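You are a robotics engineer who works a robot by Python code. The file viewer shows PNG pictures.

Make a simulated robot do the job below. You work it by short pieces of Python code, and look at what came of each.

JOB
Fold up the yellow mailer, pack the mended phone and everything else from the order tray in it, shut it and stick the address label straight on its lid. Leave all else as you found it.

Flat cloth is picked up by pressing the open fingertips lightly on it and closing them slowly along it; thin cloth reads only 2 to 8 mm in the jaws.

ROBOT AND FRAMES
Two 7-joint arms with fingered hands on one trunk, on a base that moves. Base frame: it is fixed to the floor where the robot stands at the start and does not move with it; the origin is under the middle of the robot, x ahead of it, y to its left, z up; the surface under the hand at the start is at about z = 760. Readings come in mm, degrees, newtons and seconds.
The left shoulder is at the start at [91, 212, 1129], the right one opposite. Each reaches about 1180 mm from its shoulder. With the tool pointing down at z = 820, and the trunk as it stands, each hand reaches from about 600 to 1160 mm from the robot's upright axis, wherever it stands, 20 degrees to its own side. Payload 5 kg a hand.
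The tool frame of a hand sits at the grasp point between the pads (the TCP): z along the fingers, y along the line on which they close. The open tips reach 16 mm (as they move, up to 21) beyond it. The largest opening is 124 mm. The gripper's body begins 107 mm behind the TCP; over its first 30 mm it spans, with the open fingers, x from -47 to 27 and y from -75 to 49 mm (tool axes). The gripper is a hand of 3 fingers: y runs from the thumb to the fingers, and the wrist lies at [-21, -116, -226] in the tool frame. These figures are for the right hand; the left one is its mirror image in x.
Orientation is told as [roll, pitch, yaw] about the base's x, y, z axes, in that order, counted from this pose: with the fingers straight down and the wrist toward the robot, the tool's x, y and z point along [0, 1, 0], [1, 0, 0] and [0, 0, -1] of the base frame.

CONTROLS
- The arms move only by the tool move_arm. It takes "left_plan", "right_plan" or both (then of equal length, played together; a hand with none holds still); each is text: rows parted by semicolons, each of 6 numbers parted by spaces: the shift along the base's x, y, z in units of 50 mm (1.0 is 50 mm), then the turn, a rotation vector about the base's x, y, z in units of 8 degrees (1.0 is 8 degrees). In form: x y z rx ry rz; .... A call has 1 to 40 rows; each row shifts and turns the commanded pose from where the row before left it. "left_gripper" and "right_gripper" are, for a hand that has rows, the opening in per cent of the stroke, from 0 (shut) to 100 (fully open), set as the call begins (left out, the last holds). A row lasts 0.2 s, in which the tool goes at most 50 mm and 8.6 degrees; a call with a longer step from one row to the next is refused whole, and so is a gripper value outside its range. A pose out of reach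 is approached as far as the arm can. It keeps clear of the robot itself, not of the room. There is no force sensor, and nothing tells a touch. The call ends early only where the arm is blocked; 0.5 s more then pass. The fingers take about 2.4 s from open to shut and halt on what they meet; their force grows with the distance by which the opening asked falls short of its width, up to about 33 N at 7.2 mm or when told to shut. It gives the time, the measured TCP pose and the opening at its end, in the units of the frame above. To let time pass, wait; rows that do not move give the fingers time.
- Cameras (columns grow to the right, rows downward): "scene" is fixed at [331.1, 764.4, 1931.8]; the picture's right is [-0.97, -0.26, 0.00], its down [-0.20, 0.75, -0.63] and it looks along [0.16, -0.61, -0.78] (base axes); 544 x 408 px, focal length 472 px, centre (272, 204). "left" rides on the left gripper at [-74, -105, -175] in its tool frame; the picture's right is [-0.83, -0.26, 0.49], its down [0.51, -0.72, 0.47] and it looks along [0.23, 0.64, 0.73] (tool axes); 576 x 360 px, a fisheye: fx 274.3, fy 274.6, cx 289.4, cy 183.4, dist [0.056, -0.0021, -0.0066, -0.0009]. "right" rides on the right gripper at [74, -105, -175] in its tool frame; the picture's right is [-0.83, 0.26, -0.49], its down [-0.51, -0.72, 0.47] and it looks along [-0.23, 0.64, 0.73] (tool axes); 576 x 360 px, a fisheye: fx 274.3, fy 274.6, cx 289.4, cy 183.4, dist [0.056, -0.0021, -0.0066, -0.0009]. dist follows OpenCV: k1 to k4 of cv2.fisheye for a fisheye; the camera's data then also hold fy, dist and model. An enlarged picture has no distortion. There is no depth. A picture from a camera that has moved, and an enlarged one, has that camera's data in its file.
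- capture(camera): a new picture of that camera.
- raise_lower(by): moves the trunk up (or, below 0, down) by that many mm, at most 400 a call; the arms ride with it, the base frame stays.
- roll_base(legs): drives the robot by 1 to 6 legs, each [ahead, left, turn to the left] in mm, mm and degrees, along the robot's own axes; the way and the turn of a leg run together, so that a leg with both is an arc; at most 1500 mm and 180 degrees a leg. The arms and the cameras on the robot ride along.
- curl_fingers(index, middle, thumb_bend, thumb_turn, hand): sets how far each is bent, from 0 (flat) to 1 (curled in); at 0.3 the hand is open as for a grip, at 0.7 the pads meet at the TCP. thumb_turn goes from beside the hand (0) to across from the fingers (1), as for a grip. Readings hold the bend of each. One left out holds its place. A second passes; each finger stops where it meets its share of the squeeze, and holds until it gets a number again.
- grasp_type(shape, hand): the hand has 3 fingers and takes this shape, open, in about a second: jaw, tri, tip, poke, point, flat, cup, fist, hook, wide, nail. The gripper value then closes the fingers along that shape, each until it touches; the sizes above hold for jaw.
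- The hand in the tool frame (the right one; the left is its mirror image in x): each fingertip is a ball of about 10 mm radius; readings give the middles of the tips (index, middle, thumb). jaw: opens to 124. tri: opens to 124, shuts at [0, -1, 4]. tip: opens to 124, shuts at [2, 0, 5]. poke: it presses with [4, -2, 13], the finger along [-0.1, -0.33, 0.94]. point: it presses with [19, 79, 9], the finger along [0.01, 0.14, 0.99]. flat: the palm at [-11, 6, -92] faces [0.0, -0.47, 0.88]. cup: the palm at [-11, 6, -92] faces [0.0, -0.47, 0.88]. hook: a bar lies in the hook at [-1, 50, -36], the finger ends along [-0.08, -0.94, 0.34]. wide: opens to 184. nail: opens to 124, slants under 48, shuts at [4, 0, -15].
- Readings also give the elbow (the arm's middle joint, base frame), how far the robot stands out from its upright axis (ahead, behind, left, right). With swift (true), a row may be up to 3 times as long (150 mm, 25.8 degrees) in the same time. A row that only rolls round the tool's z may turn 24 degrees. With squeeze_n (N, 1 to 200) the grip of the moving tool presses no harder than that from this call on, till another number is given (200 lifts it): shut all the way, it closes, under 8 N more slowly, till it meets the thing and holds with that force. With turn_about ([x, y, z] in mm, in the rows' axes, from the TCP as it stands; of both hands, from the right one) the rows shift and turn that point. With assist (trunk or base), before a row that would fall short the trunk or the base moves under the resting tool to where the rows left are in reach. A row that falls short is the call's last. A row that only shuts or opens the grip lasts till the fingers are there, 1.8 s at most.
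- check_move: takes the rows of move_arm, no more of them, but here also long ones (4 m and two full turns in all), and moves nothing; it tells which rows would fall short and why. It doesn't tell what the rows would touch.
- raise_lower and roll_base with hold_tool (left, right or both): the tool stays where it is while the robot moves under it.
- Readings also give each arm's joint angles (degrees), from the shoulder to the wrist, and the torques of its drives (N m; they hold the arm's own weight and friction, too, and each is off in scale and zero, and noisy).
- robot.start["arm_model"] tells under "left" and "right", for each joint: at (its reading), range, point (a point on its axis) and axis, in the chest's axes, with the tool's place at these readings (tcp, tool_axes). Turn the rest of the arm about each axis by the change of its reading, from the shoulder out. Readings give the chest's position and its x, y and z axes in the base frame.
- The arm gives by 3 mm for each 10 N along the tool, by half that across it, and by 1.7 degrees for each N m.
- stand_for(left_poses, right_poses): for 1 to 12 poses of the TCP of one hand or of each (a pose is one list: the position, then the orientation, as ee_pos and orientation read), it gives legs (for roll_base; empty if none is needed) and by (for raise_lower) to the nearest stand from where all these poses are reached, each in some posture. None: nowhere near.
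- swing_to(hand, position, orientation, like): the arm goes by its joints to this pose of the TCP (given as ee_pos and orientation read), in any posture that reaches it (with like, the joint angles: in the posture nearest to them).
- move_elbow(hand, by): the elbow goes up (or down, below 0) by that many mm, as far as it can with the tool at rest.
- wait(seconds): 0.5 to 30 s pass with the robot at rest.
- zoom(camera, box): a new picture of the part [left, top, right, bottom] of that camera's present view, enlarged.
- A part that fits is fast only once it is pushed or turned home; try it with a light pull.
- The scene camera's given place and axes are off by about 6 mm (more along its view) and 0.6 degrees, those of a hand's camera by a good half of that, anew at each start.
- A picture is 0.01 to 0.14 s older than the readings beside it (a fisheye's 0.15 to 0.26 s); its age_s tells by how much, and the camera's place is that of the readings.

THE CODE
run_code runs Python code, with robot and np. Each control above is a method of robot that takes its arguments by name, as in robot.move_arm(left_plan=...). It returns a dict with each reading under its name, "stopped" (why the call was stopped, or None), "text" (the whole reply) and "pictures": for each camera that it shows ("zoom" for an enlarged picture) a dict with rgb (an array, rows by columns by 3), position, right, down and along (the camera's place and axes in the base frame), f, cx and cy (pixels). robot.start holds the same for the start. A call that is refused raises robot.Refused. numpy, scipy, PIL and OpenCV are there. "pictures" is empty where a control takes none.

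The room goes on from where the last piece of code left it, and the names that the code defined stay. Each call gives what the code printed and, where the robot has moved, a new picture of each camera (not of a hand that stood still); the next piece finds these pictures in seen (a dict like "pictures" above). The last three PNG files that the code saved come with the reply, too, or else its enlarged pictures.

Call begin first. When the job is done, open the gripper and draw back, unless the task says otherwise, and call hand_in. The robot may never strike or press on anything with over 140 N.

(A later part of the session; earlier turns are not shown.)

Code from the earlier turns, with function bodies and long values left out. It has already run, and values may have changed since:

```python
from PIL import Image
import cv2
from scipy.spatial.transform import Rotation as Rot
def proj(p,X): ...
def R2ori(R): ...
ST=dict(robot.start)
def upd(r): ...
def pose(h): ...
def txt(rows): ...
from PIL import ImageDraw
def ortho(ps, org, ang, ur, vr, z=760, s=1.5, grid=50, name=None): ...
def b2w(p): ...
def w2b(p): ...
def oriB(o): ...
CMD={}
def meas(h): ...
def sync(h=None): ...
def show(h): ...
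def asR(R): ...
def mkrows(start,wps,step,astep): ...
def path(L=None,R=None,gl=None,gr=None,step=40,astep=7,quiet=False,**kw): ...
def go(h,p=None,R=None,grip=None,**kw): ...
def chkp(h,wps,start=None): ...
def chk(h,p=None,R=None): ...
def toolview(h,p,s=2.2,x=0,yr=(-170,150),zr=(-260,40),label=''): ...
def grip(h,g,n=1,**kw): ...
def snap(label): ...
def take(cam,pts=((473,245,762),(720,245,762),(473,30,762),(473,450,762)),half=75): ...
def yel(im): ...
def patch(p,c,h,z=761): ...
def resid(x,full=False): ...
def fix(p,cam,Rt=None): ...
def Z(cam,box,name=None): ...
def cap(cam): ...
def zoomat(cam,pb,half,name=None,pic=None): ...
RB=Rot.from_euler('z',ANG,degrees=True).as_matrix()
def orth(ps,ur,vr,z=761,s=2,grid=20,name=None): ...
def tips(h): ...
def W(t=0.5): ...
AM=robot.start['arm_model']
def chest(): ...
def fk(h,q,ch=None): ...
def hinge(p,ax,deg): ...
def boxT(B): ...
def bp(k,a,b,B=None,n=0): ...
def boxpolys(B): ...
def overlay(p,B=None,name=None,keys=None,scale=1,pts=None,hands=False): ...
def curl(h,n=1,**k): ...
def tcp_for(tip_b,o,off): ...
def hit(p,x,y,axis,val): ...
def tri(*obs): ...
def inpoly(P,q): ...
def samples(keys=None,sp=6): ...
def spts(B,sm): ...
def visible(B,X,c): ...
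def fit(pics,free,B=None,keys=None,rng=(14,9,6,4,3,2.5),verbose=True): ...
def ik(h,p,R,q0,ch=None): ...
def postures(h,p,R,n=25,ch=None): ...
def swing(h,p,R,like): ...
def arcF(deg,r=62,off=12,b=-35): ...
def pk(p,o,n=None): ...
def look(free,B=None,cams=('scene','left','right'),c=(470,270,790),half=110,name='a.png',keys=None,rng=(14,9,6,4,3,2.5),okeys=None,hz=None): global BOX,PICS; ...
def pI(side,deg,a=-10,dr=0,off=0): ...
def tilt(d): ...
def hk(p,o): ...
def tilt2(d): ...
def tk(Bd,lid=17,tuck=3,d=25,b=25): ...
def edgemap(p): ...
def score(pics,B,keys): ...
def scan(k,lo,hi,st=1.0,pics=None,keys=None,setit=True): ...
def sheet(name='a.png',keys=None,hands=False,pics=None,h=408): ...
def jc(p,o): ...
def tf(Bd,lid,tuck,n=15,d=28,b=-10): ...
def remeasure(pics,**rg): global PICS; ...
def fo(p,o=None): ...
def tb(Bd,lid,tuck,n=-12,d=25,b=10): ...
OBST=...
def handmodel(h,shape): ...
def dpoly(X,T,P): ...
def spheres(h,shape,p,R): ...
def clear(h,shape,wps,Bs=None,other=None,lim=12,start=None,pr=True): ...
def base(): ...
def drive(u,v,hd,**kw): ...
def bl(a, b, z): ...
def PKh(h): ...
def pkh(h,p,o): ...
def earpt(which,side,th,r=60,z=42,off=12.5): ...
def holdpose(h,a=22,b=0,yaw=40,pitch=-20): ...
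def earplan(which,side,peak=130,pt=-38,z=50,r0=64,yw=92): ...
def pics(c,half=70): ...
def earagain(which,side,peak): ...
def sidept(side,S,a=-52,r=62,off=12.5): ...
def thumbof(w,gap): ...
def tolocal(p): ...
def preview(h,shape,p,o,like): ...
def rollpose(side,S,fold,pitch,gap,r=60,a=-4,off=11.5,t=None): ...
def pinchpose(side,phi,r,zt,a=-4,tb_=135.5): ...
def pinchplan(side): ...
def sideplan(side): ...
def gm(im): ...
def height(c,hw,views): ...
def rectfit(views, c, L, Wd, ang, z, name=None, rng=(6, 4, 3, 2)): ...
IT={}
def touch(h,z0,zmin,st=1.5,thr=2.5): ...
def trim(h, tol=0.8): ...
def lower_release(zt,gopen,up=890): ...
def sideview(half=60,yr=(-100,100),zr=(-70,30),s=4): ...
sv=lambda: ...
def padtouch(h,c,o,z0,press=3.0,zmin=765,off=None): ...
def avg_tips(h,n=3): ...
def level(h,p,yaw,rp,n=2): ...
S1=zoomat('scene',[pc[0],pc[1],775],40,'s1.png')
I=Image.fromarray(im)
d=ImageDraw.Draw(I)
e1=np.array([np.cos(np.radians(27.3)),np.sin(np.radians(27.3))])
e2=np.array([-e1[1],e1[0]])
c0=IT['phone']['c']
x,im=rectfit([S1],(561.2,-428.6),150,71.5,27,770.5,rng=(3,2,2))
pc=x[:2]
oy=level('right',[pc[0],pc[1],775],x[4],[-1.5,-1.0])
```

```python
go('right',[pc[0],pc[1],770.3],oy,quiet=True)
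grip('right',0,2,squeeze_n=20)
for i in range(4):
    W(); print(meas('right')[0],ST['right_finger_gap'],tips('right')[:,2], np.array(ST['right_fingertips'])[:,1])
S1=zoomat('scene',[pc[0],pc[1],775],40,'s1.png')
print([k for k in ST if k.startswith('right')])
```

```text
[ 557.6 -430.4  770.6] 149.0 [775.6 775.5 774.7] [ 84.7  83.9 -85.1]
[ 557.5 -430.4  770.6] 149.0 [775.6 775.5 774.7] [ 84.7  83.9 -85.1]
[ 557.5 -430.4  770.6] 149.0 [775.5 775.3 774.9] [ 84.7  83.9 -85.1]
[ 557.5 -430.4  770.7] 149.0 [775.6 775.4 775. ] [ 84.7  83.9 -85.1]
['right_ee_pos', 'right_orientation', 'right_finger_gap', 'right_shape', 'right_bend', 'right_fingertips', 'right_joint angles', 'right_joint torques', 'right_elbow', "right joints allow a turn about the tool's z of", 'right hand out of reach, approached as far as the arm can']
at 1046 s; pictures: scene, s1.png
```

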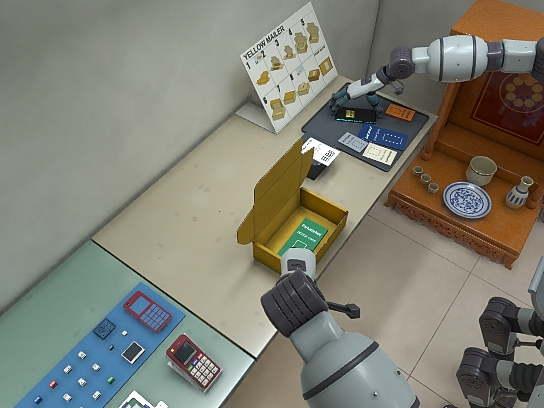

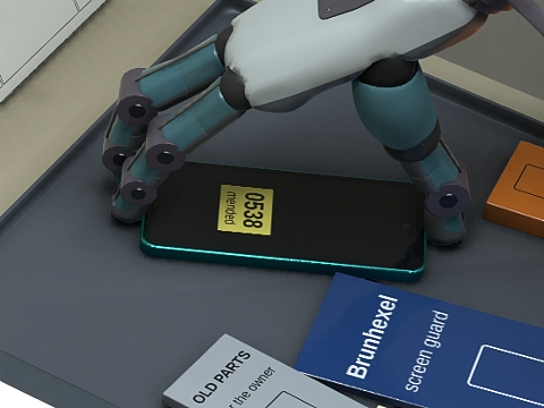

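```python
p0=cap('right')
for z in (772.5,775,778):
    go('right',[pc[0],pc[1],z],oy,step=1.5,quiet=True); W(); print(meas('right')[0],ST['right_finger_gap'],tips('right')[:,2], np.array(ST['right_fingertips'])[:,1])
p1=cap('right')
Image.fromarray(np.hstack([p0['rgb'],p1['rgb']])).save('o.png')
S1=zoomat('scene',[pc[0],pc[1],775],40,'s1.png')
```

```text
[ 558.1 -429.8  771.4] 148.9 [776.  775.8 775.7] [ 83.9  83.9 -84. ]
[ 558.1 -429.6  776.4] 148.4 [779.4 780.  779.5] [ 82.   83.6 -81.8]
[ 558.2 -428.9  779.1] 144.9 [780.4 781.8 781.9] [ 79.1  81.  -79.4]
at 1050 s; pictures: scene, right, o.png, s1.png
```

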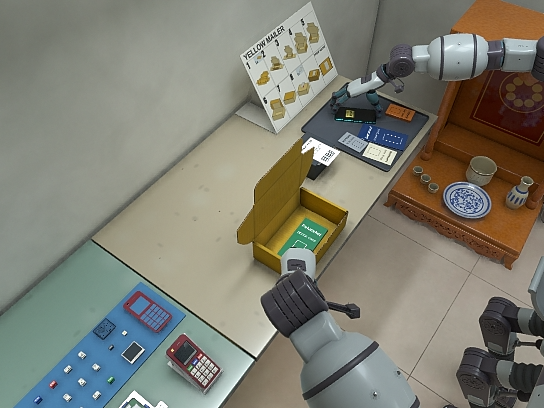

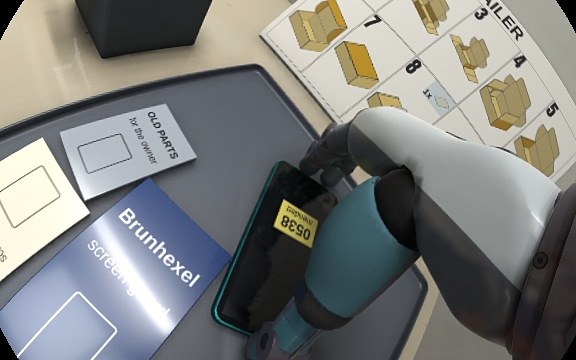

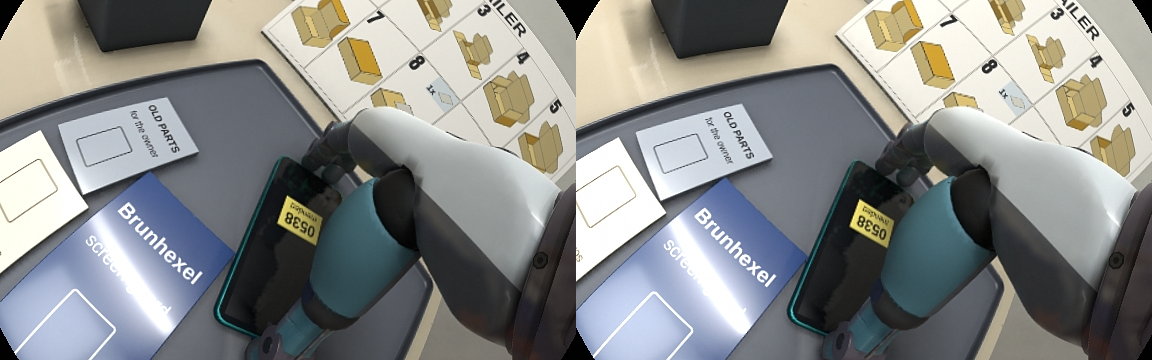

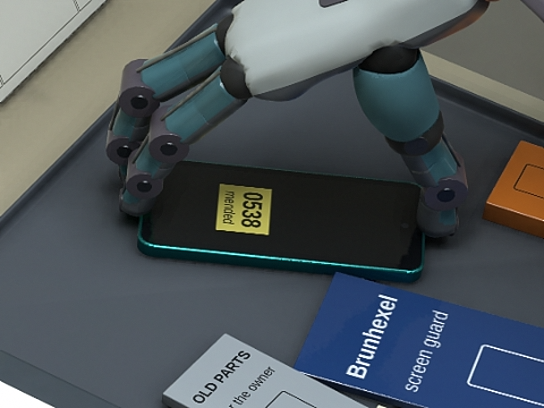

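```python
grip('right',86,3); W()
go('right',[pc[0],pc[1],775],oy,step=3,quiet=True); W()
S1=zoomat('scene',[pc[0],pc[1],775],40); x,im=rectfit([S1],pc,150,71.5,26.5,770.5,rng=(3,2,2)); print(x)
go('right',[pc[0],pc[1],768],oy,step=2,quiet=True); W()
grip('right',83,2); W(); print(meas('right')[0],ST['right_finger_gap'],tips('right')[:,2],ST['right_bend'])
r=grip('right',76,3,squeeze_n=200); print(r['text'][:1500])
def rep(): print(meas('right')[0],ST['right_finger_gap'],tips('right')[:,2], np.array(ST['right_fingertips'])[:,1:].ravel(),ST['right_bend'])
for i in range(3):
    W(); rep()
```

```text
[ 557.7 -431.2  149.6   71.2   26.3]
[ 559.8 -429.8  768.2] 152.6 [773.1 773.4 773.9] [0.25, 0.24, 0.0, 1.0]
clock: 1057.1
left_ee_pos: [400.2, 291.8, 1031.5]
left_orientation: [0.0, -5.1, -75.8]
left_finger_gap: 35.3
left_shape: jaw
left_bend: [0.59, 0.59, 0.58, 1.0]
left_fingertips: [[-7.8, 26.7, 4.7], [15.7, 26.6, 5.2], [0.2, -28.5, 2.8]]
left_joint angles: [144.1, 91.7, -95.1, 110.7, -60.7, 69.8, 143.0]
left_joint torques: [17.87, -19.44, 16.7, -4.08, 1.85, -1.63, -0.31]
left_elbow: [38.5, 676.2, 1136.3]
right_ee_pos: [371.2, -599.0, 770.9]
right_orientation: [-1.7, -0.6, 5.8]
right_finger_gap: 150.2
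right_shape: wide
right_bend: [0.26, 0.25, 0.0, 1.0]
right_fingertips: [[9.1, 83.3, -4.7], [-16.0, 82.7, -2.9], [0.3, -82.3, -4.5]]
right_joint angles: [115.0, 58.9, -93.1, 83.4, 85.6, -41.1, -1.4]
right_joint torques: [34.33, 2.25, 14.81, 0.73, -0.04, 0.43, 0.05]
right_elbow: [-177.9, -621.7, 1079.4]
right joints allow a turn about the tool's z of: [180.0, -150.0]
trunk travel left (down, up): [-319.0, 244.0]
robot x, y, heading: [-307.0, 69.0, -20.4]
stands out: [976.0, 291.0, 764.0, 680.0]
chest position: [-240.8, 43.4, 1141.2]
chest axes: [[0.7763, -0.2912, -0.559], [0.3511, 0.9363, -0.0002], [0.5235, -0.1962, 0.8291]]
[ 559.1 -429.1  770.8] 150.2 [776.1 776.5 774.4] [ 83.3  -4.7  82.3  -4.4 -82.3  -4.5] [0.26, 0.25, 0.0, 1.0]
[ 559.1 -429.1  770.9] 150.2 [776.3 776.8 774.4] [ 83.3  -4.7  82.3  -4.4 -82.3  -4.5] [0.26, 0.25, 0.0, 1.0]
[ 559.1 -429.1  771. ] 150.2 [776.4 776.9 774.5] [ 83.3  -4.7  82.3  -4.4 -82.3  -4.5] [0.26, 0.25, 0.0, 1.0]
at 1059 s; pictures: scene, right, 1387_zoom.png
```

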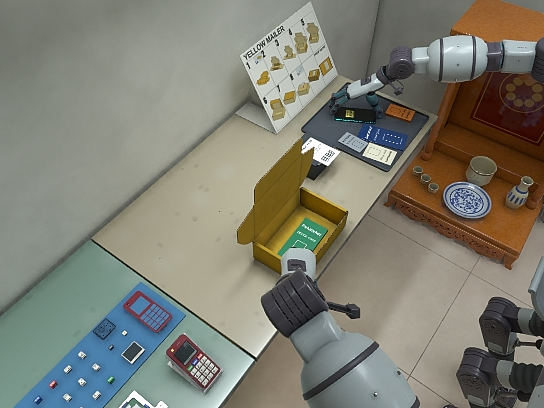

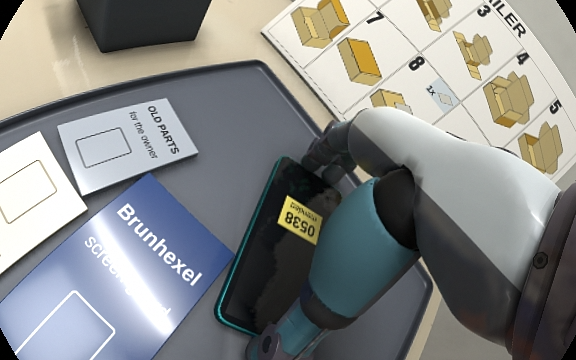

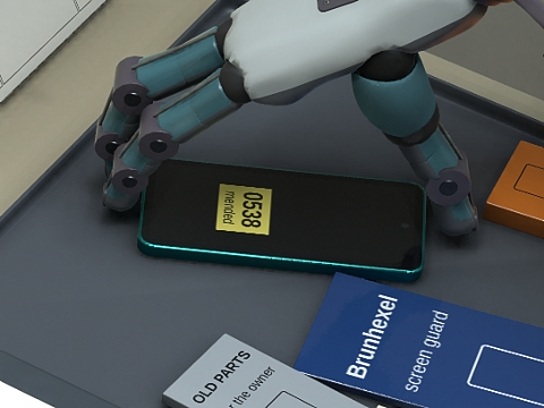

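```python
p0=cap('right')
go('right',[pc[0],pc[1],780],oy,step=3,quiet=True); rep(); W(); rep(); W(); rep()
p1=cap('right')
Image.fromarray(np.hstack([p0['rgb'],p1['rgb']])).save('o.png')
S1=zoomat('scene',[pc[0],pc[1],775],40,'s1.png')
```

```text
[ 559.3 -428.3  779.9] 146.5 [782.2 782.4 782.8] [ 79.4  -2.   82.4  -1.4 -79.6  -3.4] [0.28, 0.26, 0.08, 1.0]
[ 558.3 -429.5  780.4] 142.9 [780.7 781.6 780.7] [ 73.7  -0.2  78.   -0.3 -72.1  -0.7] [0.31, 0.28, 0.38, 0.98]
[ 560.7 -427.7  782.7] 138.9 [782.1 782.5 781.6] [ 72.5   0.7  74.9   1.1 -66.6   0.8] [0.32, 0.29, 0.38, 0.98]
at 1061 s; pictures: scene, right, o.png, s1.png
```

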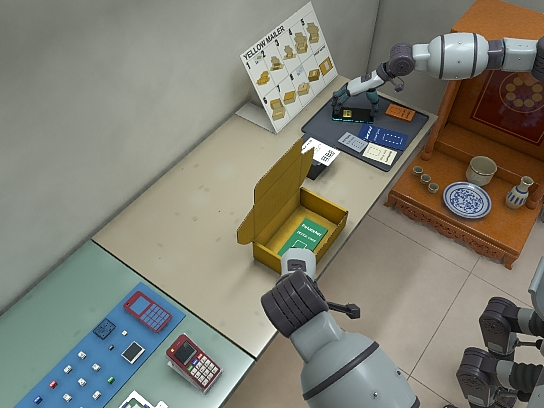

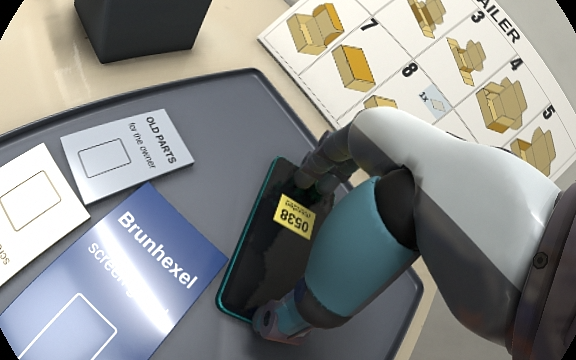

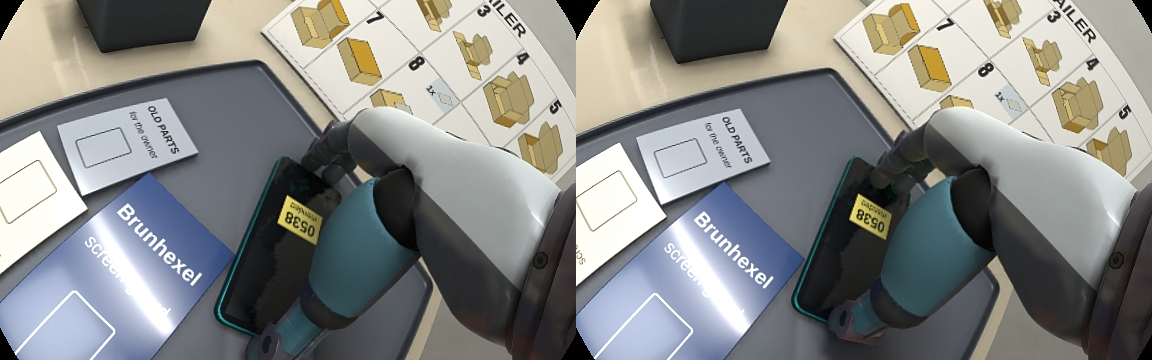

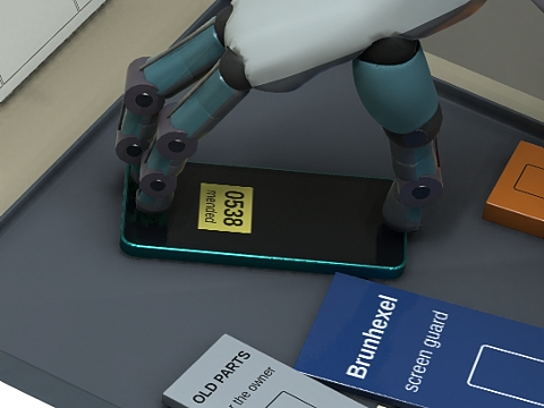

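```python
grip('right',90,3); W()
go('right',[pc[0],pc[1],800],oy,step=8,quiet=True); W()
S1=zoomat('scene',[pc[0],pc[1],775],40); x,im=rectfit([S1],pc+np.array([6,3]),150,71.5,26.5,770.5,rng=(5,3,2)); print(x); pc=x[:2]
Rz=lambda y,r=0,p=0: Rot.from_euler('z',y,degrees=True).as_matrix()@asR([r,p,0])
assert abs(x[2]-150)<2
go('right',[pc[0],pc[1],785],Rz(x[4],-1.5,-0.5),grip=87,step=8,quiet=True); trim('right')
go('right',[pc[0],pc[1],771.5],Rz(x[4],-1.5,-0.5),step=3,quiet=True)
grip('right',81,2,squeeze_n=4); W(); rep()
path(R=[([570,-450,772],Rz(16,-1.5,-0.5)),([573,-484,772],Rz(0,-1.5,-0.5))],step=4,astep=2); W(); rep()
grip('right',85,2); W()
go('right',[573,-484,860],Rz(0),step=15); W()
S1=zoomat('scene',[505,-415,765],75,'s1.png'); im=orth([S1],(320,700),(-600,-230),z=768,s=2,grid=20,name='o.png')
```

```text
[ 564.4 -427.6  149.7   71.1   27.4]
[ 563.8 -428.5  772.6] 148.7 [776.  774.5 777.5] [ 82.1  -2.9  82.5  -0.8 -86.4  -5.7] [0.26, 0.26, 0.0, 1.0]
right uvz [ 570.8 -485.1  772.2] ori [-1.2 -0.6 -0.2] err [-2.2 -1.1  0.2] gap 149.4 q [116.  60. -96.  84.  64. -46.  36.] elb [  48. -651. 1094.]
[ 570.9 -485.   772.2] 149.4 [774.2 774.2 777. ] [ 81.   -1.3  82.5  -0.8 -86.4  -5.7] [0.27, 0.26, 0.0, 1.0]
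right uvz [ 571.5 -483.7  860.2] ori [-0.2  0.  -0.1] err [-1.5  0.3  0.2] gap 156.4 q [123.  61. -94.  86.  71. -53.  32.] elb [  41. -657. 1122.]
at 1077 s; pictures: scene, right, s1.png, o.png
```

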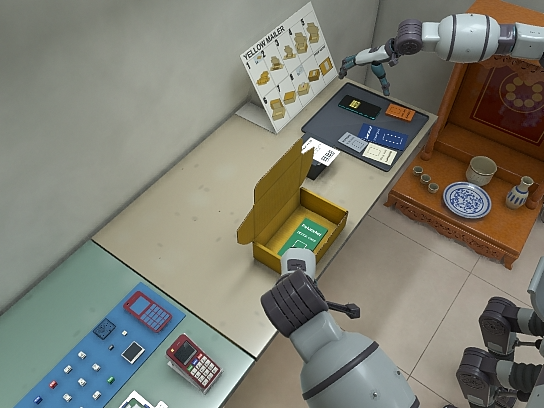

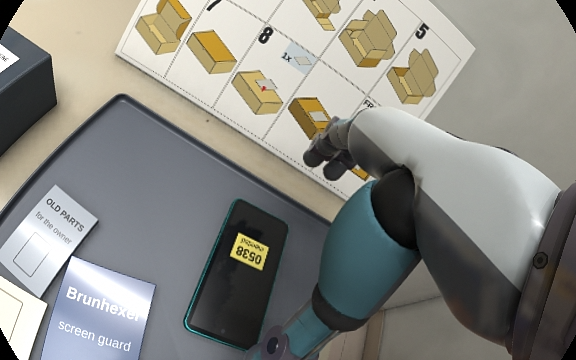

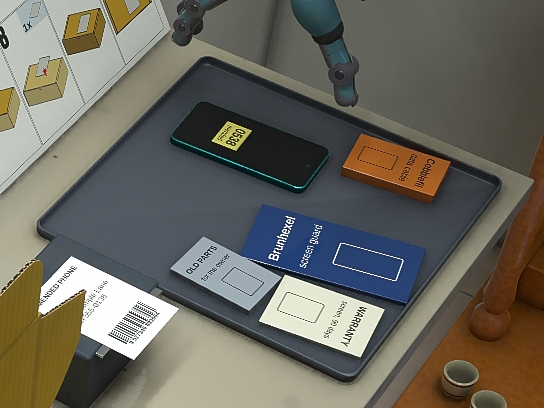

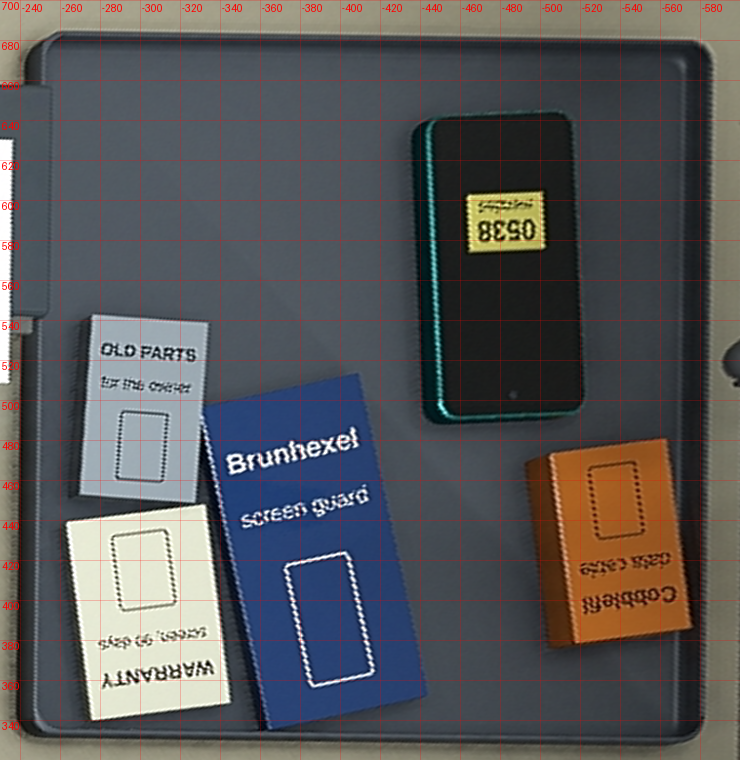

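```python
x,im=rectfit([S1],(568,-483),150,71.5,2.5,770.5,rng=(5,3,2)); print(x); IT['phone'].update(c=x[:2],ang=x[4])
upd(robot.grasp_type(shape='jaw',hand='right')); grip('right',30,4); W()
TH=np.array(ST['right_fingertips'][2]); print(TH,ST['right_fingertips'])
ol=[0,-42,0]
wps=[(tcp_for([476,-486,850],ol,TH),ol),(tcp_for([476,-486,805],ol,TH),ol)]
print(chkp('right',wps))
path(R=wps,step=20); W()
def sideview(cam='left',h='right',half=60,yr=(-100,100),zr=(-70,30),s=4,x0=4):
    P,R=meas(h); p=zoomat(cam,P+R@np.array([0,np.mean(yr),np.mean(zr)]),half)
    Y,Zz=np.meshgrid(np.arange(yr[0],yr[1],1/s),np.arange(zr[0],zr[1],1/s))
    X=P+Y[...,None]*R[:,1]+Zz[...,None]*R[:,2]+x0*R[:,0]
    q=np.array(proj(p,np.array([b2w(x) for x in X[::10,::10].reshape(-1,3)]))).reshape(X[::10,::10].shape[:2]+(-1,))[...,:2]
    from scipy.interpolate import RegularGridInterpolator as RG
    f=RG((Zz[::10,0],Y[0,::10]),q,bounds_error=False,fill_value=None); Q=f(np.stack([Zz,Y],-1)).astype(np.float32)
    im=Image.fromarray(cv2.remap(p['rgb'],Q[...,0],Q[...,1],cv2.INTER_CUBIC)); d=ImageDraw.Draw(im)
    for t in ST[h+'_fingertips']:
        a,b=(t[1]-yr[0])*s,(t[2]-zr[0])*s; d.ellipse([a-10*s,b-10*s,a+10*s,b+10*s],outline=(255,0,0))
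    return np.array(im)
Image.fromarray(sideview('scene',half=45,yr=(-100,80),zr=(-110,30),x0=0)).save('o.png')
```

```text
[ 566.7 -479.8  149.6   72.8    2.6]
[ -0.4 -29.8   3.9] [[8.7, 27.9, 4.9], [-14.6, 28.0, 5.0], [-0.4, -29.8, 3.9]]
every row is in reach
right uvz [ 495.5 -487.2  829.9] ori [  0.1 -42.1   0. ] err [-0.  -1.6  2.1] gap 37.1 q [ 94.  78. -83. 111. -21. -34. 107.] elb [-107. -717. 1064.]
at 1084 s; pictures: scene, right, o.png
```

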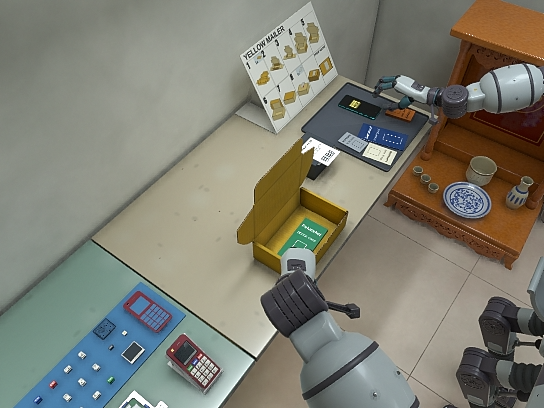

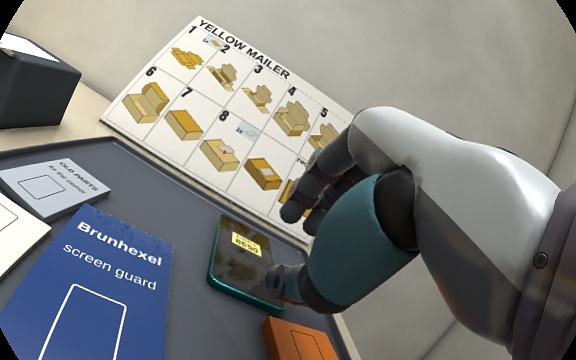

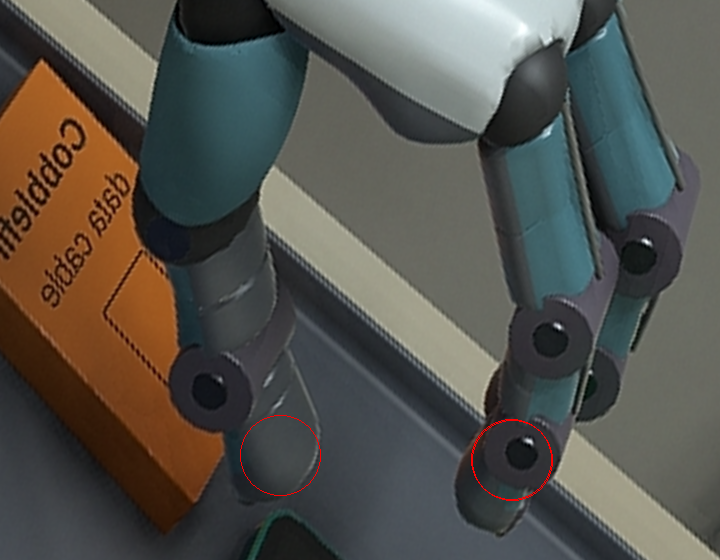

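```python
ol=[0,-55,0]
def th(tip,o=None): 
    o=ol if o is None else o
    return (tcp_for(tip,o,TH),o)
wps=[th([477,-484,800]),th([477,-484,776]),th([520,-484,776]),th([520,-484,805])]
print(chkp('right',wps))
path(R=[th([477,-484,805]),th([477,-484,783])],step=10,astep=4); trim('right'); print(tips('right')[2])
z=783
for i in range(7):
    z-=1.5; path(R=[th([477,-484,z])],quiet=True); W(); t=tips('right')[2]; print(z,t,meas('right')[0][2]-CMD['right'][0][2])
    if t[2]-z>3.5: break
S1=zoomat('scene',[505,-470,775],55,'s1.png')
```

```text
every row is in reach
right uvz [ 490.2 -484.1  809.7] ori [ -0.3 -54.9   0.3] err [-0.7 -0.5  0.1] gap 37.1 q [ 86.  76. -83. 109. -51. -44. 129.] elb [-100. -710. 1041.]
[ 476.2 -483.5  782.2]
781.5 [ 476.8 -484.7  781.9] 0.3523209784190158
780.0 [ 476.9 -483.5  779.4] -0.6476790215809842
778.5 [ 477.2 -483.7  777.9] -0.6476790215809842
777.0 [ 477.7 -485.2  777.3] 0.25232097841899304
775.5 [ 477.1 -483.9  776.3] 0.752320978418993
774.0 [ 477.1 -481.2  775.5] 0.9523209784190385
772.5 [ 477.6 -484.1  774.9] 0.6523209784189703
at 1094 s; pictures: scene, right, s1.png
```

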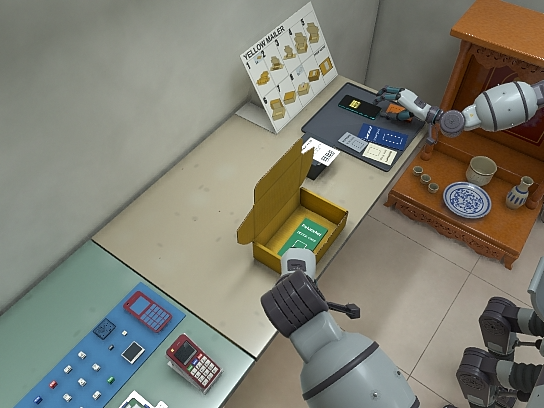

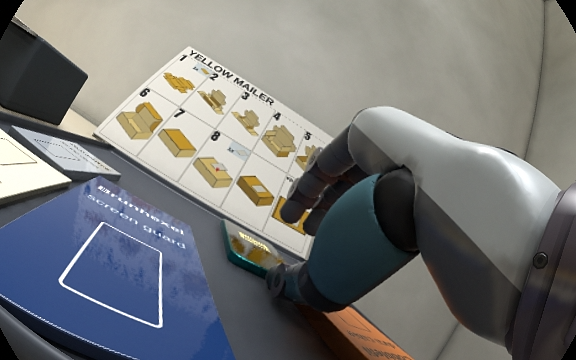

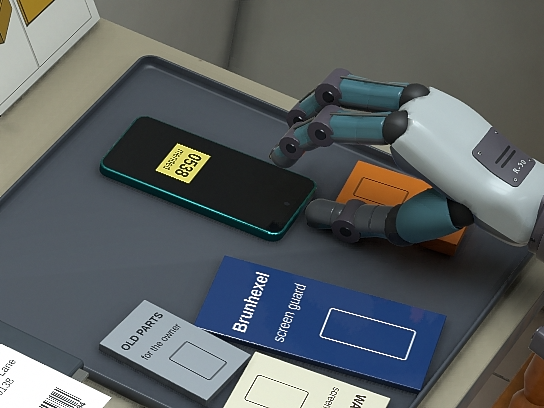

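```python
def trep(): print('cmd tip',(CMD['right'][0]+CMD['right'][1]@TH).round(1),'tip',tips('right')[2],'off',ST['right_fingertips'][2],'tcp err',meas('right')[0]-CMD['right'][0])
for u in (500,508,512,515,518):
    path(R=[th([u,-483,773.5])],step=4,quiet=True); W(); trep()
S1=zoomat('scene',[575,-470,775],55,'s1.png'); im=orth([S1],(440,720),(-600,-380),z=768,s=3,grid=20,name='o.png')
```

```text
cmd tip [ 500.  -483.   773.5] tip [ 498.4 -482.4  776. ] off [-0.2, -29.5, 3.7] tcp err [-1.5  0.4  2.1]
cmd tip [ 508.  -483.   773.5] tip [ 505.1 -483.   775.6] off [0.0, -29.7, 3.0] tcp err [-2.  -0.3  1.5]
cmd tip [ 512.  -483.   773.5] tip [ 511.4 -483.3  776.2] off [-0.4, -28.9, 4.3] tcp err [-1.4 -0.3  2.2]
cmd tip [ 515.  -483.   773.5] tip [ 512.9 -483.2  775.2] off [0.2, -29.7, 2.5] tcp err [-0.9 -0.8  0.8]
cmd tip [ 518.  -483.   773.5] tip [ 516.9 -482.9  775.6] off [0.7, -28.5, 4.2] tcp err [-2.  -0.9  1.2]
at 1101 s; pictures: scene, right, s1.png, o.png
```

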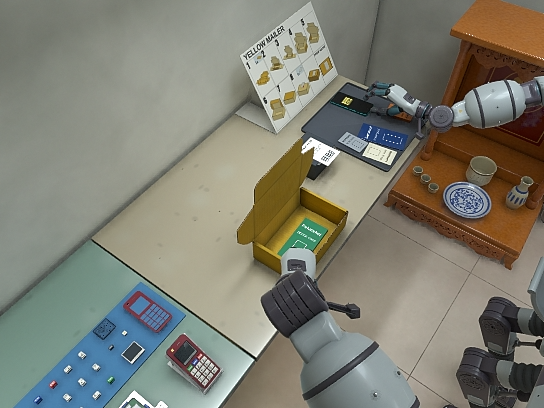

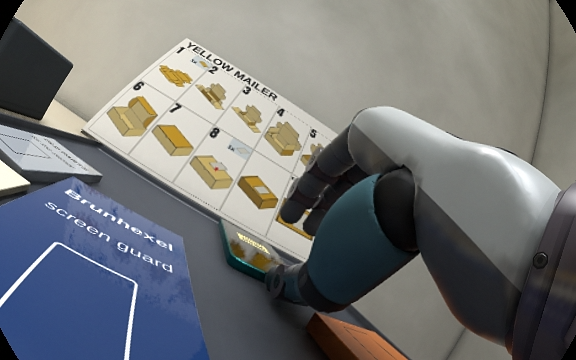

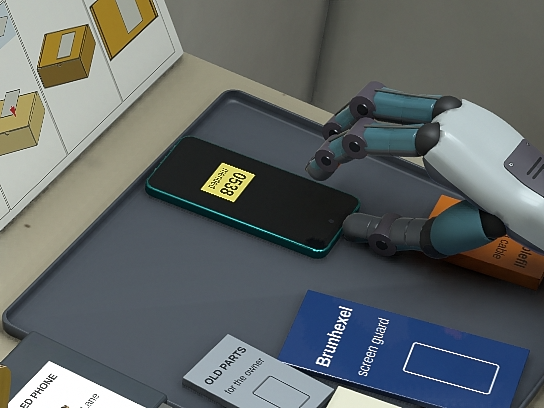

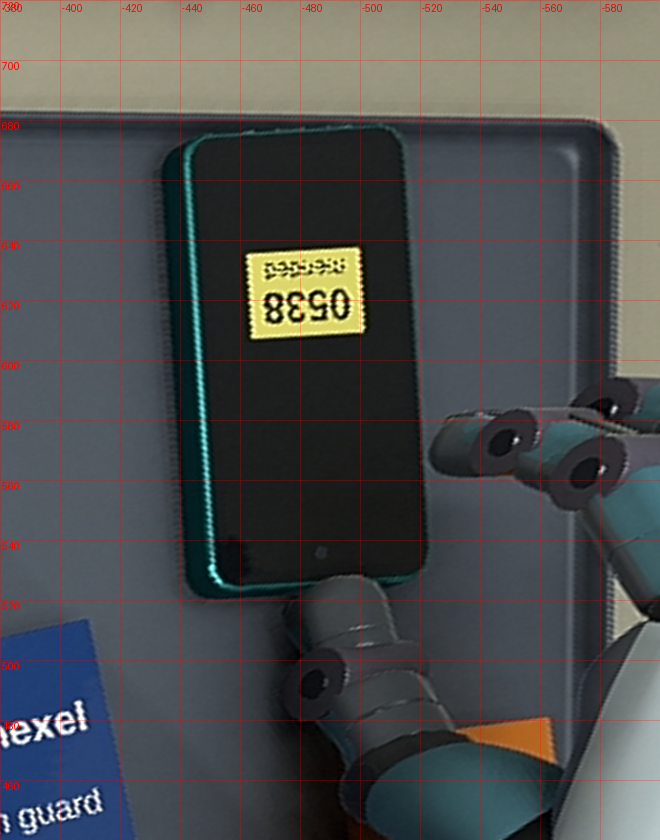

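```python
ims=[]
for u in (521,524):
    path(R=[th([u,-483,773.8])],step=2,quiet=True); W(); trep()
    S1=zoomat('scene',[575,-470,775],55); ims.append(orth([S1],(480,720),(-600,-400),z=768,s=3,grid=20))
Image.fromarray(np.hstack(ims)).save('o.png')
```

```text
cmd tip [ 521.  -483.   773.8] tip [ 517.3 -483.4  775.5] off [-0.9, -30.2, 3.1] tcp err [-2.6  0.2  1.5]
cmd tip [ 524.  -483.   773.8] tip [ 523.  -481.3  775.9] off [0.1, -29.7, 4.5] tcp err [-1.4  1.3  2.4]
at 1104 s; pictures: scene, right, o.png
```

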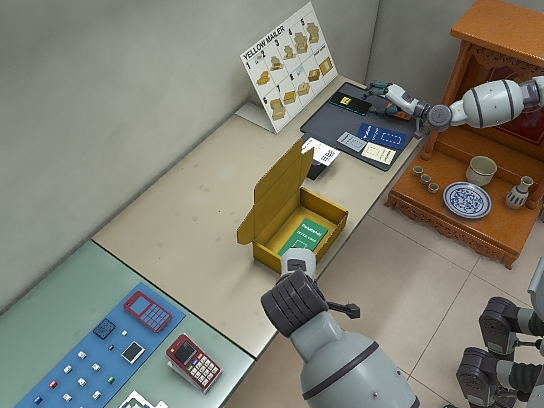

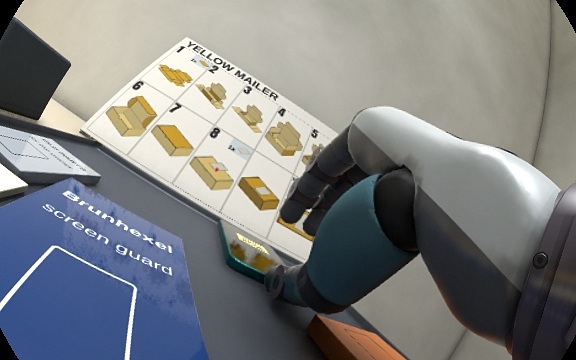

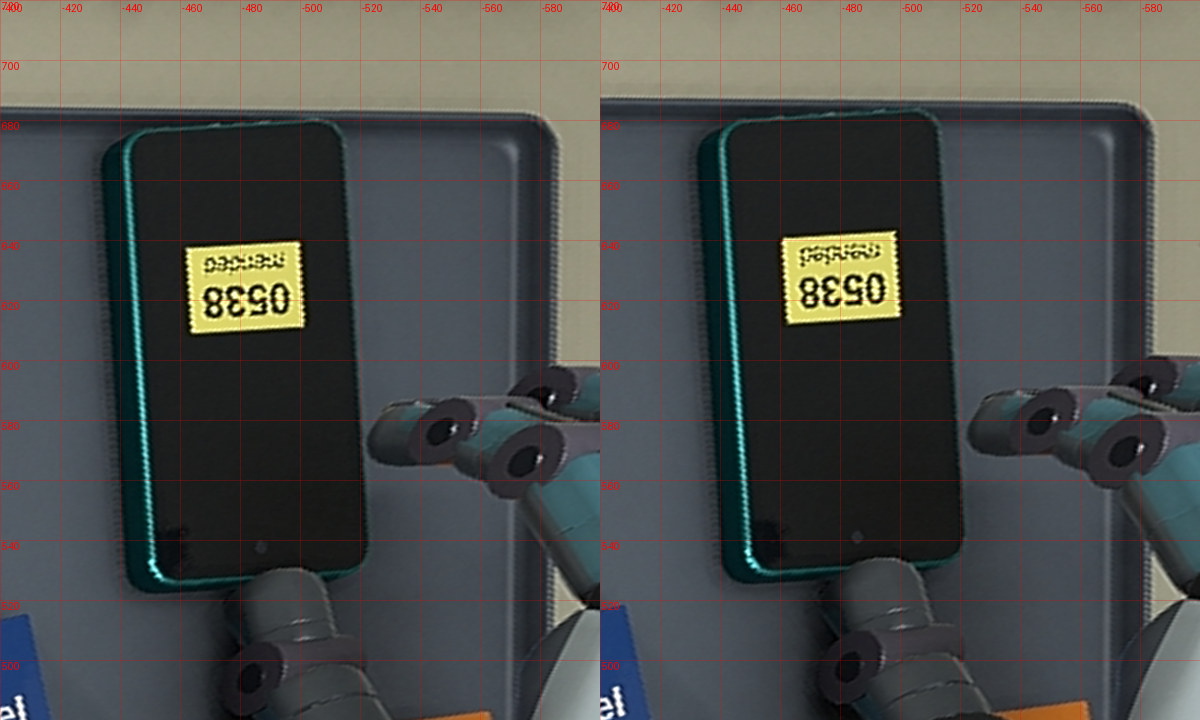

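```python
path(R=[th([525,-483,777]),th([526.5,-483,785]),th([528.5,-483,795])],step=2,quiet=True); W(); trep()
S1=zoomat('scene',[575,-470,775],45,'s1.png'); pr=cap('right'); Z('right',[200,190,330,320],'o.png')
```

```text
cmd tip [ 528.5 -483.   795. ] tip [ 529.3 -483.   795. ] off [0.1, -29.7, 4.5] tcp err [ 0.2 -0.4  0.3]
at 1107 s; pictures: scene, right, s1.png, o.png
```

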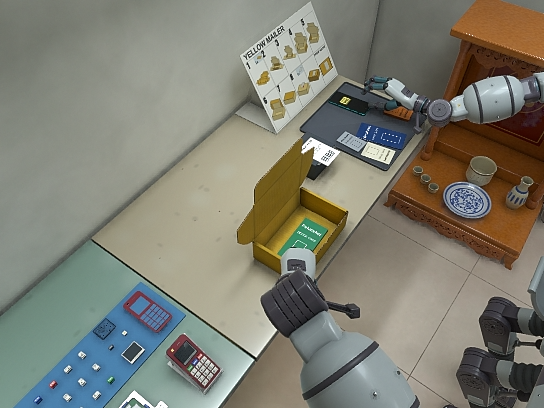

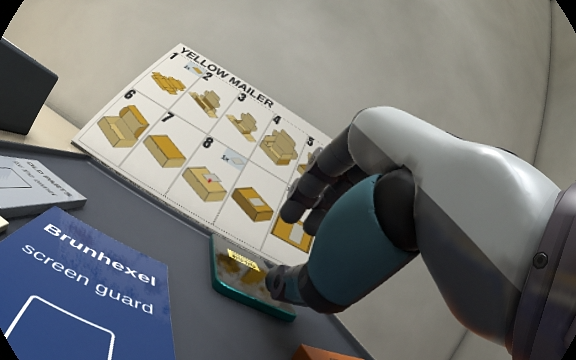

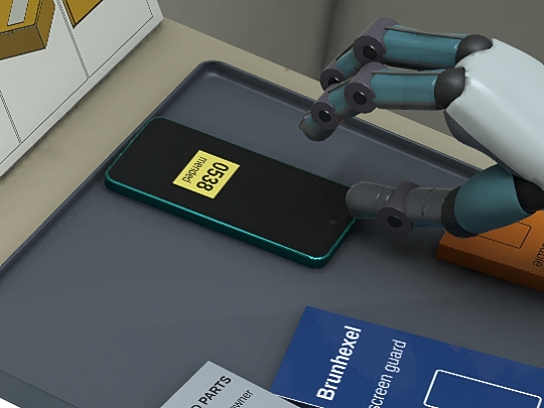

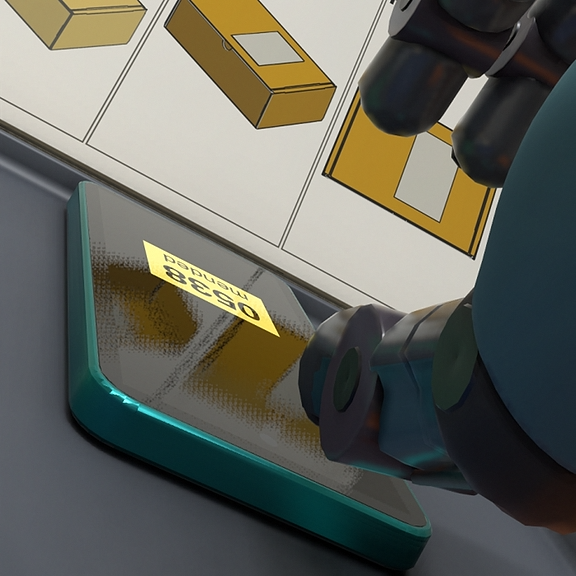

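```python
path(R=[th([505,-483,830]),th([470,-470,900])],step=20)
print(AM['left']['range'])
def posew(p,o): return list(map(float,b2w(np.array(p,float))))+list(map(float,R2ori(RB@asR(o))))
r=robot.stand_for(left_poses=[posew([606,-481,781],[0,0,-87]),posew([606,-481,900],[0,0,-87]),posew([420,152,800],[0,0,0])],right_poses=[posew(*th([505,-483,775])),posew(*th([530,-483,800]))])
print(r['text'][:600])
print(base())
```

```text
right uvz [ 483.5 -467.5  929.9] ori [ -0.3 -54.8   0.3] err [-0.3  2.1  3.3] gap 36.8 q [ 92.  81. -77. 118. -33. -41. 114.] elb [-126. -725. 1081.]
[[-66.0, 170.0], [-23.0, 147.0], [-147.0, 147.0], [2.0, 144.0], [-164.0, 164.0], [-115.0, 115.0], [-172.0, 172.0]]
legs: [[225.0, -150.0, 0.0]]
by: 0.0
[-311.7  -43.9    0.3]
at 1109 s; pictures: scene, right
```

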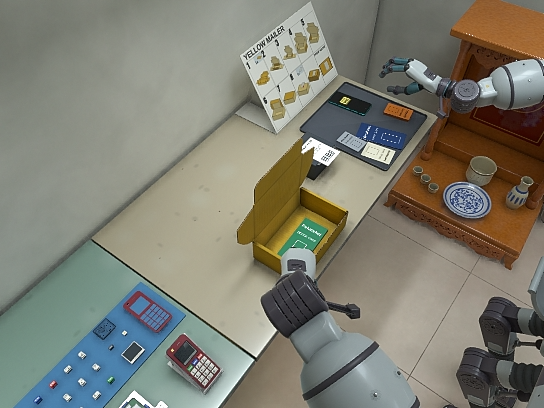

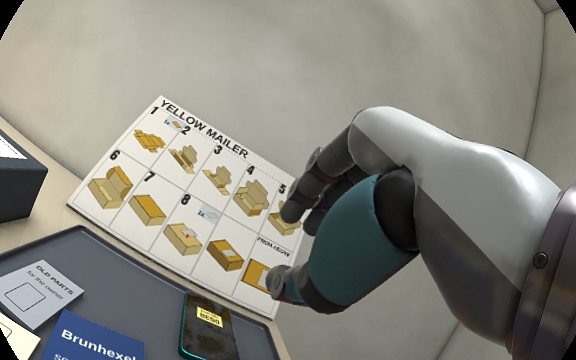

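```python
cp,cR=chest(); b0=base()
def best(h,p,o,ch,like):
    q,e=ik(h,np.array(p,float),o,np.array(like,float),ch); lim=np.array(AM[h]['range'],float)
    return q.round(),round(e,1),fk(h,q,ch)[2][3].round()
for bu,bv in ((-315,-250),(-230,-200),(-200,-250),(-140,-200)):
    ch=(cp+np.array([bu-b0[0],bv-b0[1],0]),cR); print('base',bu,bv)
    print('  L grasp',best('left',[606,-481,781],[0,0,-87],ch,[100,50,-60,60,100,-80,-80]))
    print('  L box  ',best('left',[420,152,800],[0,0,0],ch,[100,50,-70,100,60,-70,20]))
    print('  L box hi',best('left',[400,152,900],[0,0,0],ch,[100,50,-70,100,60,-70,20]))
    print('  R lever',best('right',*th([520,-483,775]),ch,[86,76,-83,109,-51,-44,129]))
    print('  R lever2',best('right',*th([520,-340,775]),ch,[86,76,-83,109,-51,-44,129]))
print({k:v for k,v in OBST.items()})
```

```text
base -315 -250
  L grasp (array([111., -11., -67.,  21.,  94., -68., -63.]), np.float64(0.0), array([ 227., -166., 1042.]))
  L box   (array([ 92.,  72., -66., 111.,  55., -59.,  44.]), np.float64(0.0), array([ -71.,  407., 1049.]))
  L box hi (array([100.,  75., -63., 115.,  63., -67.,  42.]), np.float64(0.0), array([ -84.,  416., 1083.]))
  R lever (array([ 90.,  56., -85., 110., -38., -58., 109.]), np.float64(0.0), array([  22., -838.,  965.]))
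  R lever2 (array([ 90.,  42., -85., 109., -35., -69., 100.]), np.float64(0.0), array([  93., -753.,  920.]))
base -230 -200
  L grasp (array([106.,  -3., -70.,  52.,  86., -65., -41.]), np.float64(0.0), array([313., -46., 992.]))
  L box   (array([ 91.,  77., -68., 125.,  49., -62.,  56.]), np.float64(0.0), array([ -22.,  471., 1066.]))
  L box hi (array([100.,  81., -65., 130.,  60., -70.,  52.]), np.float64(0.0), array([ -37.,  477., 1098.]))
  R lever (array([ 85.,  67., -85., 120., -43., -60., 112.]), np.float64(0.0), array([  35., -837.,  991.]))
  R lever2 (array([ 86.,  51., -86., 121., -39., -72., 101.]), np.float64(0.0), array([ 119., -762.,  928.]))
base -200 -250
  L grasp (array([103.,   6., -70.,  66.,  84., -66., -36.]), np.float64(0.0), array([339., -25., 969.]))
  L box   (array([ 93.,  85., -72., 126.,  51., -55.,  53.]), np.float64(0.0), array([ -45.,  435., 1101.]))
  L box hi (array([102.,  89., -68., 131.,  63., -63.,  48.]), np.float64(0.0), array([ -71.,  438., 1126.]))
  R lever (array([ 84.,  63., -86., 125., -43., -67., 108.]), np.float64(0.0), array([  79., -874.,  971.]))
  R lever2 (array([ 84.,  46., -86., 123., -40., -78.,  96.]), np.float64(0.0), array([ 164., -783.,  902.]))
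base -140 -200
  L grasp (array([101.,   4., -70.,  73.,  78., -66., -26.]), np.float64(0.0), array([392.,  11., 950.]))
  L box   (array([ 86.,  87., -67., 137.,  45., -60.,  62.]), np.float64(0.0), array([   1.,  487., 1103.]))
  L box hi (array([102.,  91., -69., 141.,  59., -67.,  57.]), np.float64(0.0), array([ -26.,  490., 1131.]))
  R lever (array([ 80.,  73., -87., 130., -48., -66., 113.]), np.float64(0.0), array([  79., -858., 1007.]))
  R lever2 (array([ 80.,  55., -87., 131., -44., -79.,  98.]), np.float64(0.0), array([ 171., -782.,  918.]))
{'table': ([318, -640, 700], [945, 1500, 760]), 'printer': ([506, -194, 760], [626, -74, 836]), 'stand': ([368, 574, 760], [500, 652, 850]), 'tray': ([335, -600, 760], [690, -245, 790]), 'card': ([740, -620, 760], [945, -190, 1060]), 'mat': ([545, 522, 760], [716, 1000, 778]), 'label': ([479, -173, 832], [596, -93, 838])}
at 1109 s; pictures: none, as the robot has not moved
```

```python
Sx=cap('scene'); za=Z('scene',[370,0,544,290],'o.png')
print('foot',hit(Sx,388,207,2,0),hit(Sx,510,272,2,0))
for z in (100,150,200): print('post base',z,hit(Sx,427,158,2,z))
for v in (-850,-900,-950,-1000,-1050): print(v,'roof corner',hit(Sx,451,33,1,v),'post top',hit(Sx,461,45,1,v),'post base',hit(Sx,427,158,1,v))
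```

```text
foot [ 415.3 -736.2    0. ] [-224.5 -714.9    0. ]
post base 100 [  374.9 -1074.6   100. ]
post base 150 [  365.8 -1022.5   150. ]
post base 200 [ 356.6 -970.3  200. ]
-850 roof corner [ 411.3 -850.   941. ] post top [ 362.  -850.   908.7] post base [ 335.6 -850.   315.4]
-900 roof corner [ 422.3 -900.   911.6] post top [ 371.5 -900.   878.4] post base [ 344.4 -900.   267.4]
-950 roof corner [ 433.3 -950.   882.2] post top [ 381.  -950.   848.1] post base [ 353.1 -950.   219.5]
-1000 roof corner [  444.2 -1000.    852.8] post top [  390.5 -1000.    817.7] post base [  361.8 -1000.    171.6]
-1050 roof corner [  455.2 -1050.    823.4] post top [  400.  -1050.    787.4] post base [  370.6 -1050.    123.6]
at 1109 s; pictures: o.png
```

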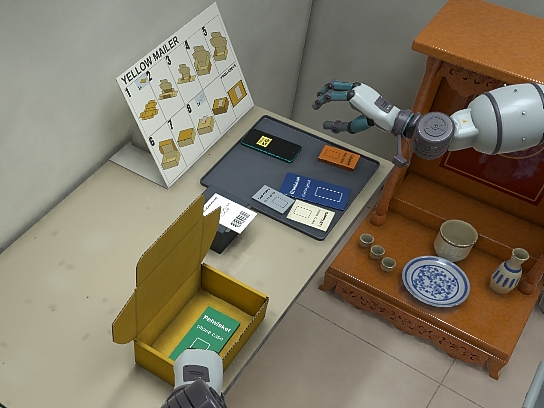

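```python
path(R=[th([400,-330,930])],step=40,quiet=True)
drive(-260,-230,0)
print(best('left',[380,-100,990],[0,0,-50],chest(),[100,50,-70,100,60,-70,20]))
q1=preview('left',28,[330,100,1020],[0,0,-40],[105,60,-70,115,65,-65,10])
```

```text
base [-264.  -227.7   -0.1]
left uvz [ 323.3  231.4 1030.6] ori [ -0.   -5.  -55.1] err [0. 0. 0.] gap 35.3 q [144.  92. -95. 111. -61.  70. 143.] elb [-151.  462. 1130.]
right uvz [ 467.8 -513.7  957. ] ori [ -0.2 -54.8   0.4] err [0. 0. 0.] gap 36.8 q [ 96.  76. -80. 135. -23. -60.  99.] elb [ -32. -893. 1058.]
(array([108.,  56., -59., 123.,  83., -74.,  15.]), np.float64(0.0), array([ 116.,  364., 1063.]))
q1 [112.  83. -60. 125.  97. -68.   3.] err 0.0 tcp range [ 323.6   92.3 1020. ] [ 497.7  232.3 1272.8]
clear left {'tuck': (30.9, 'mtip', 13)}
at 1113 s; pictures: scene, right, left
```

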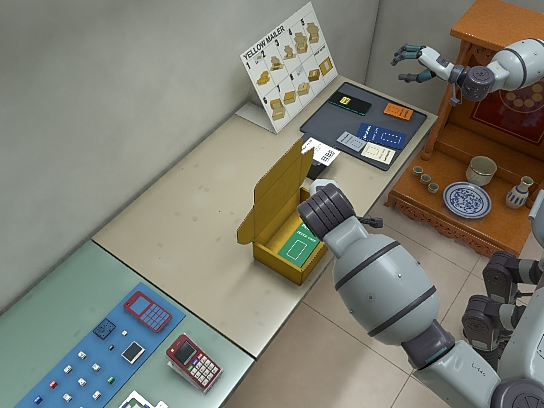

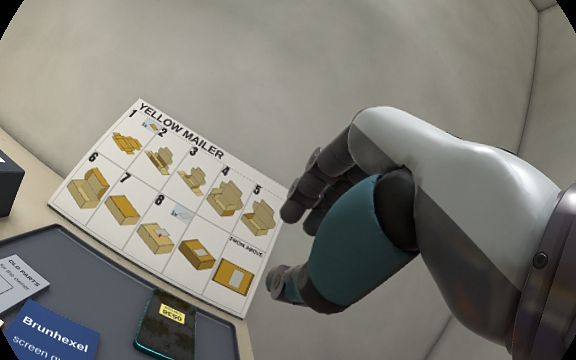

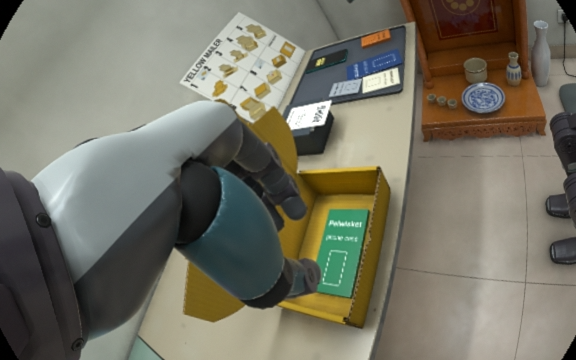

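```python
print(chk('left',[270,200,1120],[0,-5,-55]))
go('left',[270,200,1120],[0,-5,-55],step=40)
q1=preview('left',28,[300,60,1090],[0,0,-35],[112,83,-60,125,97,-68,3])
```

```text
every row is in reach
left uvz [ 272.8  200.7 1121. ] ori [ -0.   -5.  -55.1] err [2.8 0.7 1. ] gap 35.3 q [148.  92. -85. 115. -58.  79. 153.] elb [-158.  464. 1135.]
q1 [119.  79. -56. 129.  97. -77.  17.] err 0.0 tcp range [ 272.3   30.1 1090. ] [ 450.2  200.9 1393. ]
clear left {}
at 1115 s; pictures: scene, left
```

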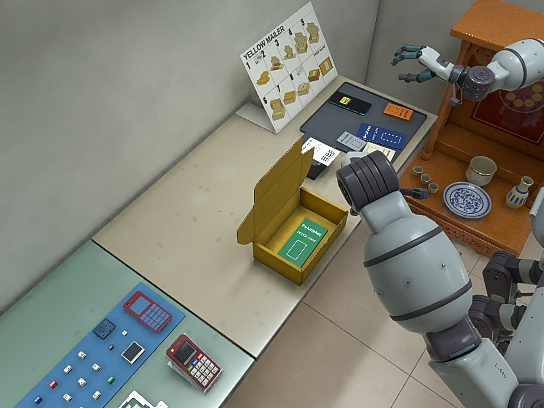

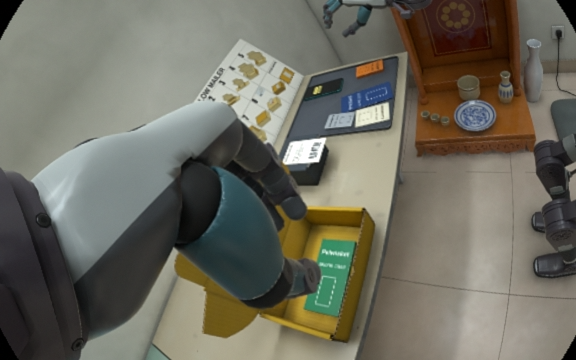

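```python
swing('left',[300,60,1090],[0,0,-35],q1)
S1=zoomat('scene',[590,-470,775],50,'s1.png'); x,im=rectfit([S1,cap('right')],(606,-481),150,71.5,3.5,770.5,rng=(5,3,2)); print(x); IT['phone'].update(c=x[:2],ang=x[4])
pc=x[:2]; yl=x[4]-90
wl=[([400,-200,1000],[0,0,-60]),([pc[0],pc[1],900],[0,0,yl]),([pc[0],pc[1],780],[0,0,yl])]
print(chkp('left',wl)); clear('left',75,wl,other=(30,),lim=60)
clear('left',75,[wl[2]],start=(np.array([pc[0],pc[1],790]),asR([0,0,yl])),other=(20,(th([524,-485,800])[0],asR(ol))),lim=40)
```

```text
left uvz [ 301.1   60.2 1090.1] ori [  0.1  -0.1 -35.1] err [1.1 0.2 0.1] gap 35.3 q [118.  79. -54. 129.  97. -78.  17.] elb [ -46.  444. 1131.]
[ 608.1 -478.   151.5   71.5    3.6]
every row is in reach
clear left {'tray': (-11.0, 't2', 2), 'table': (4.8, 'mtip', 2)}
clear left {'table': (4.8, 'mtip', 0), 'tray': (-11.0, 't2', 0), 'OTHER': (32.6, 'i0', 0)}
at 1120 s; pictures: scene, left, s1.png
```

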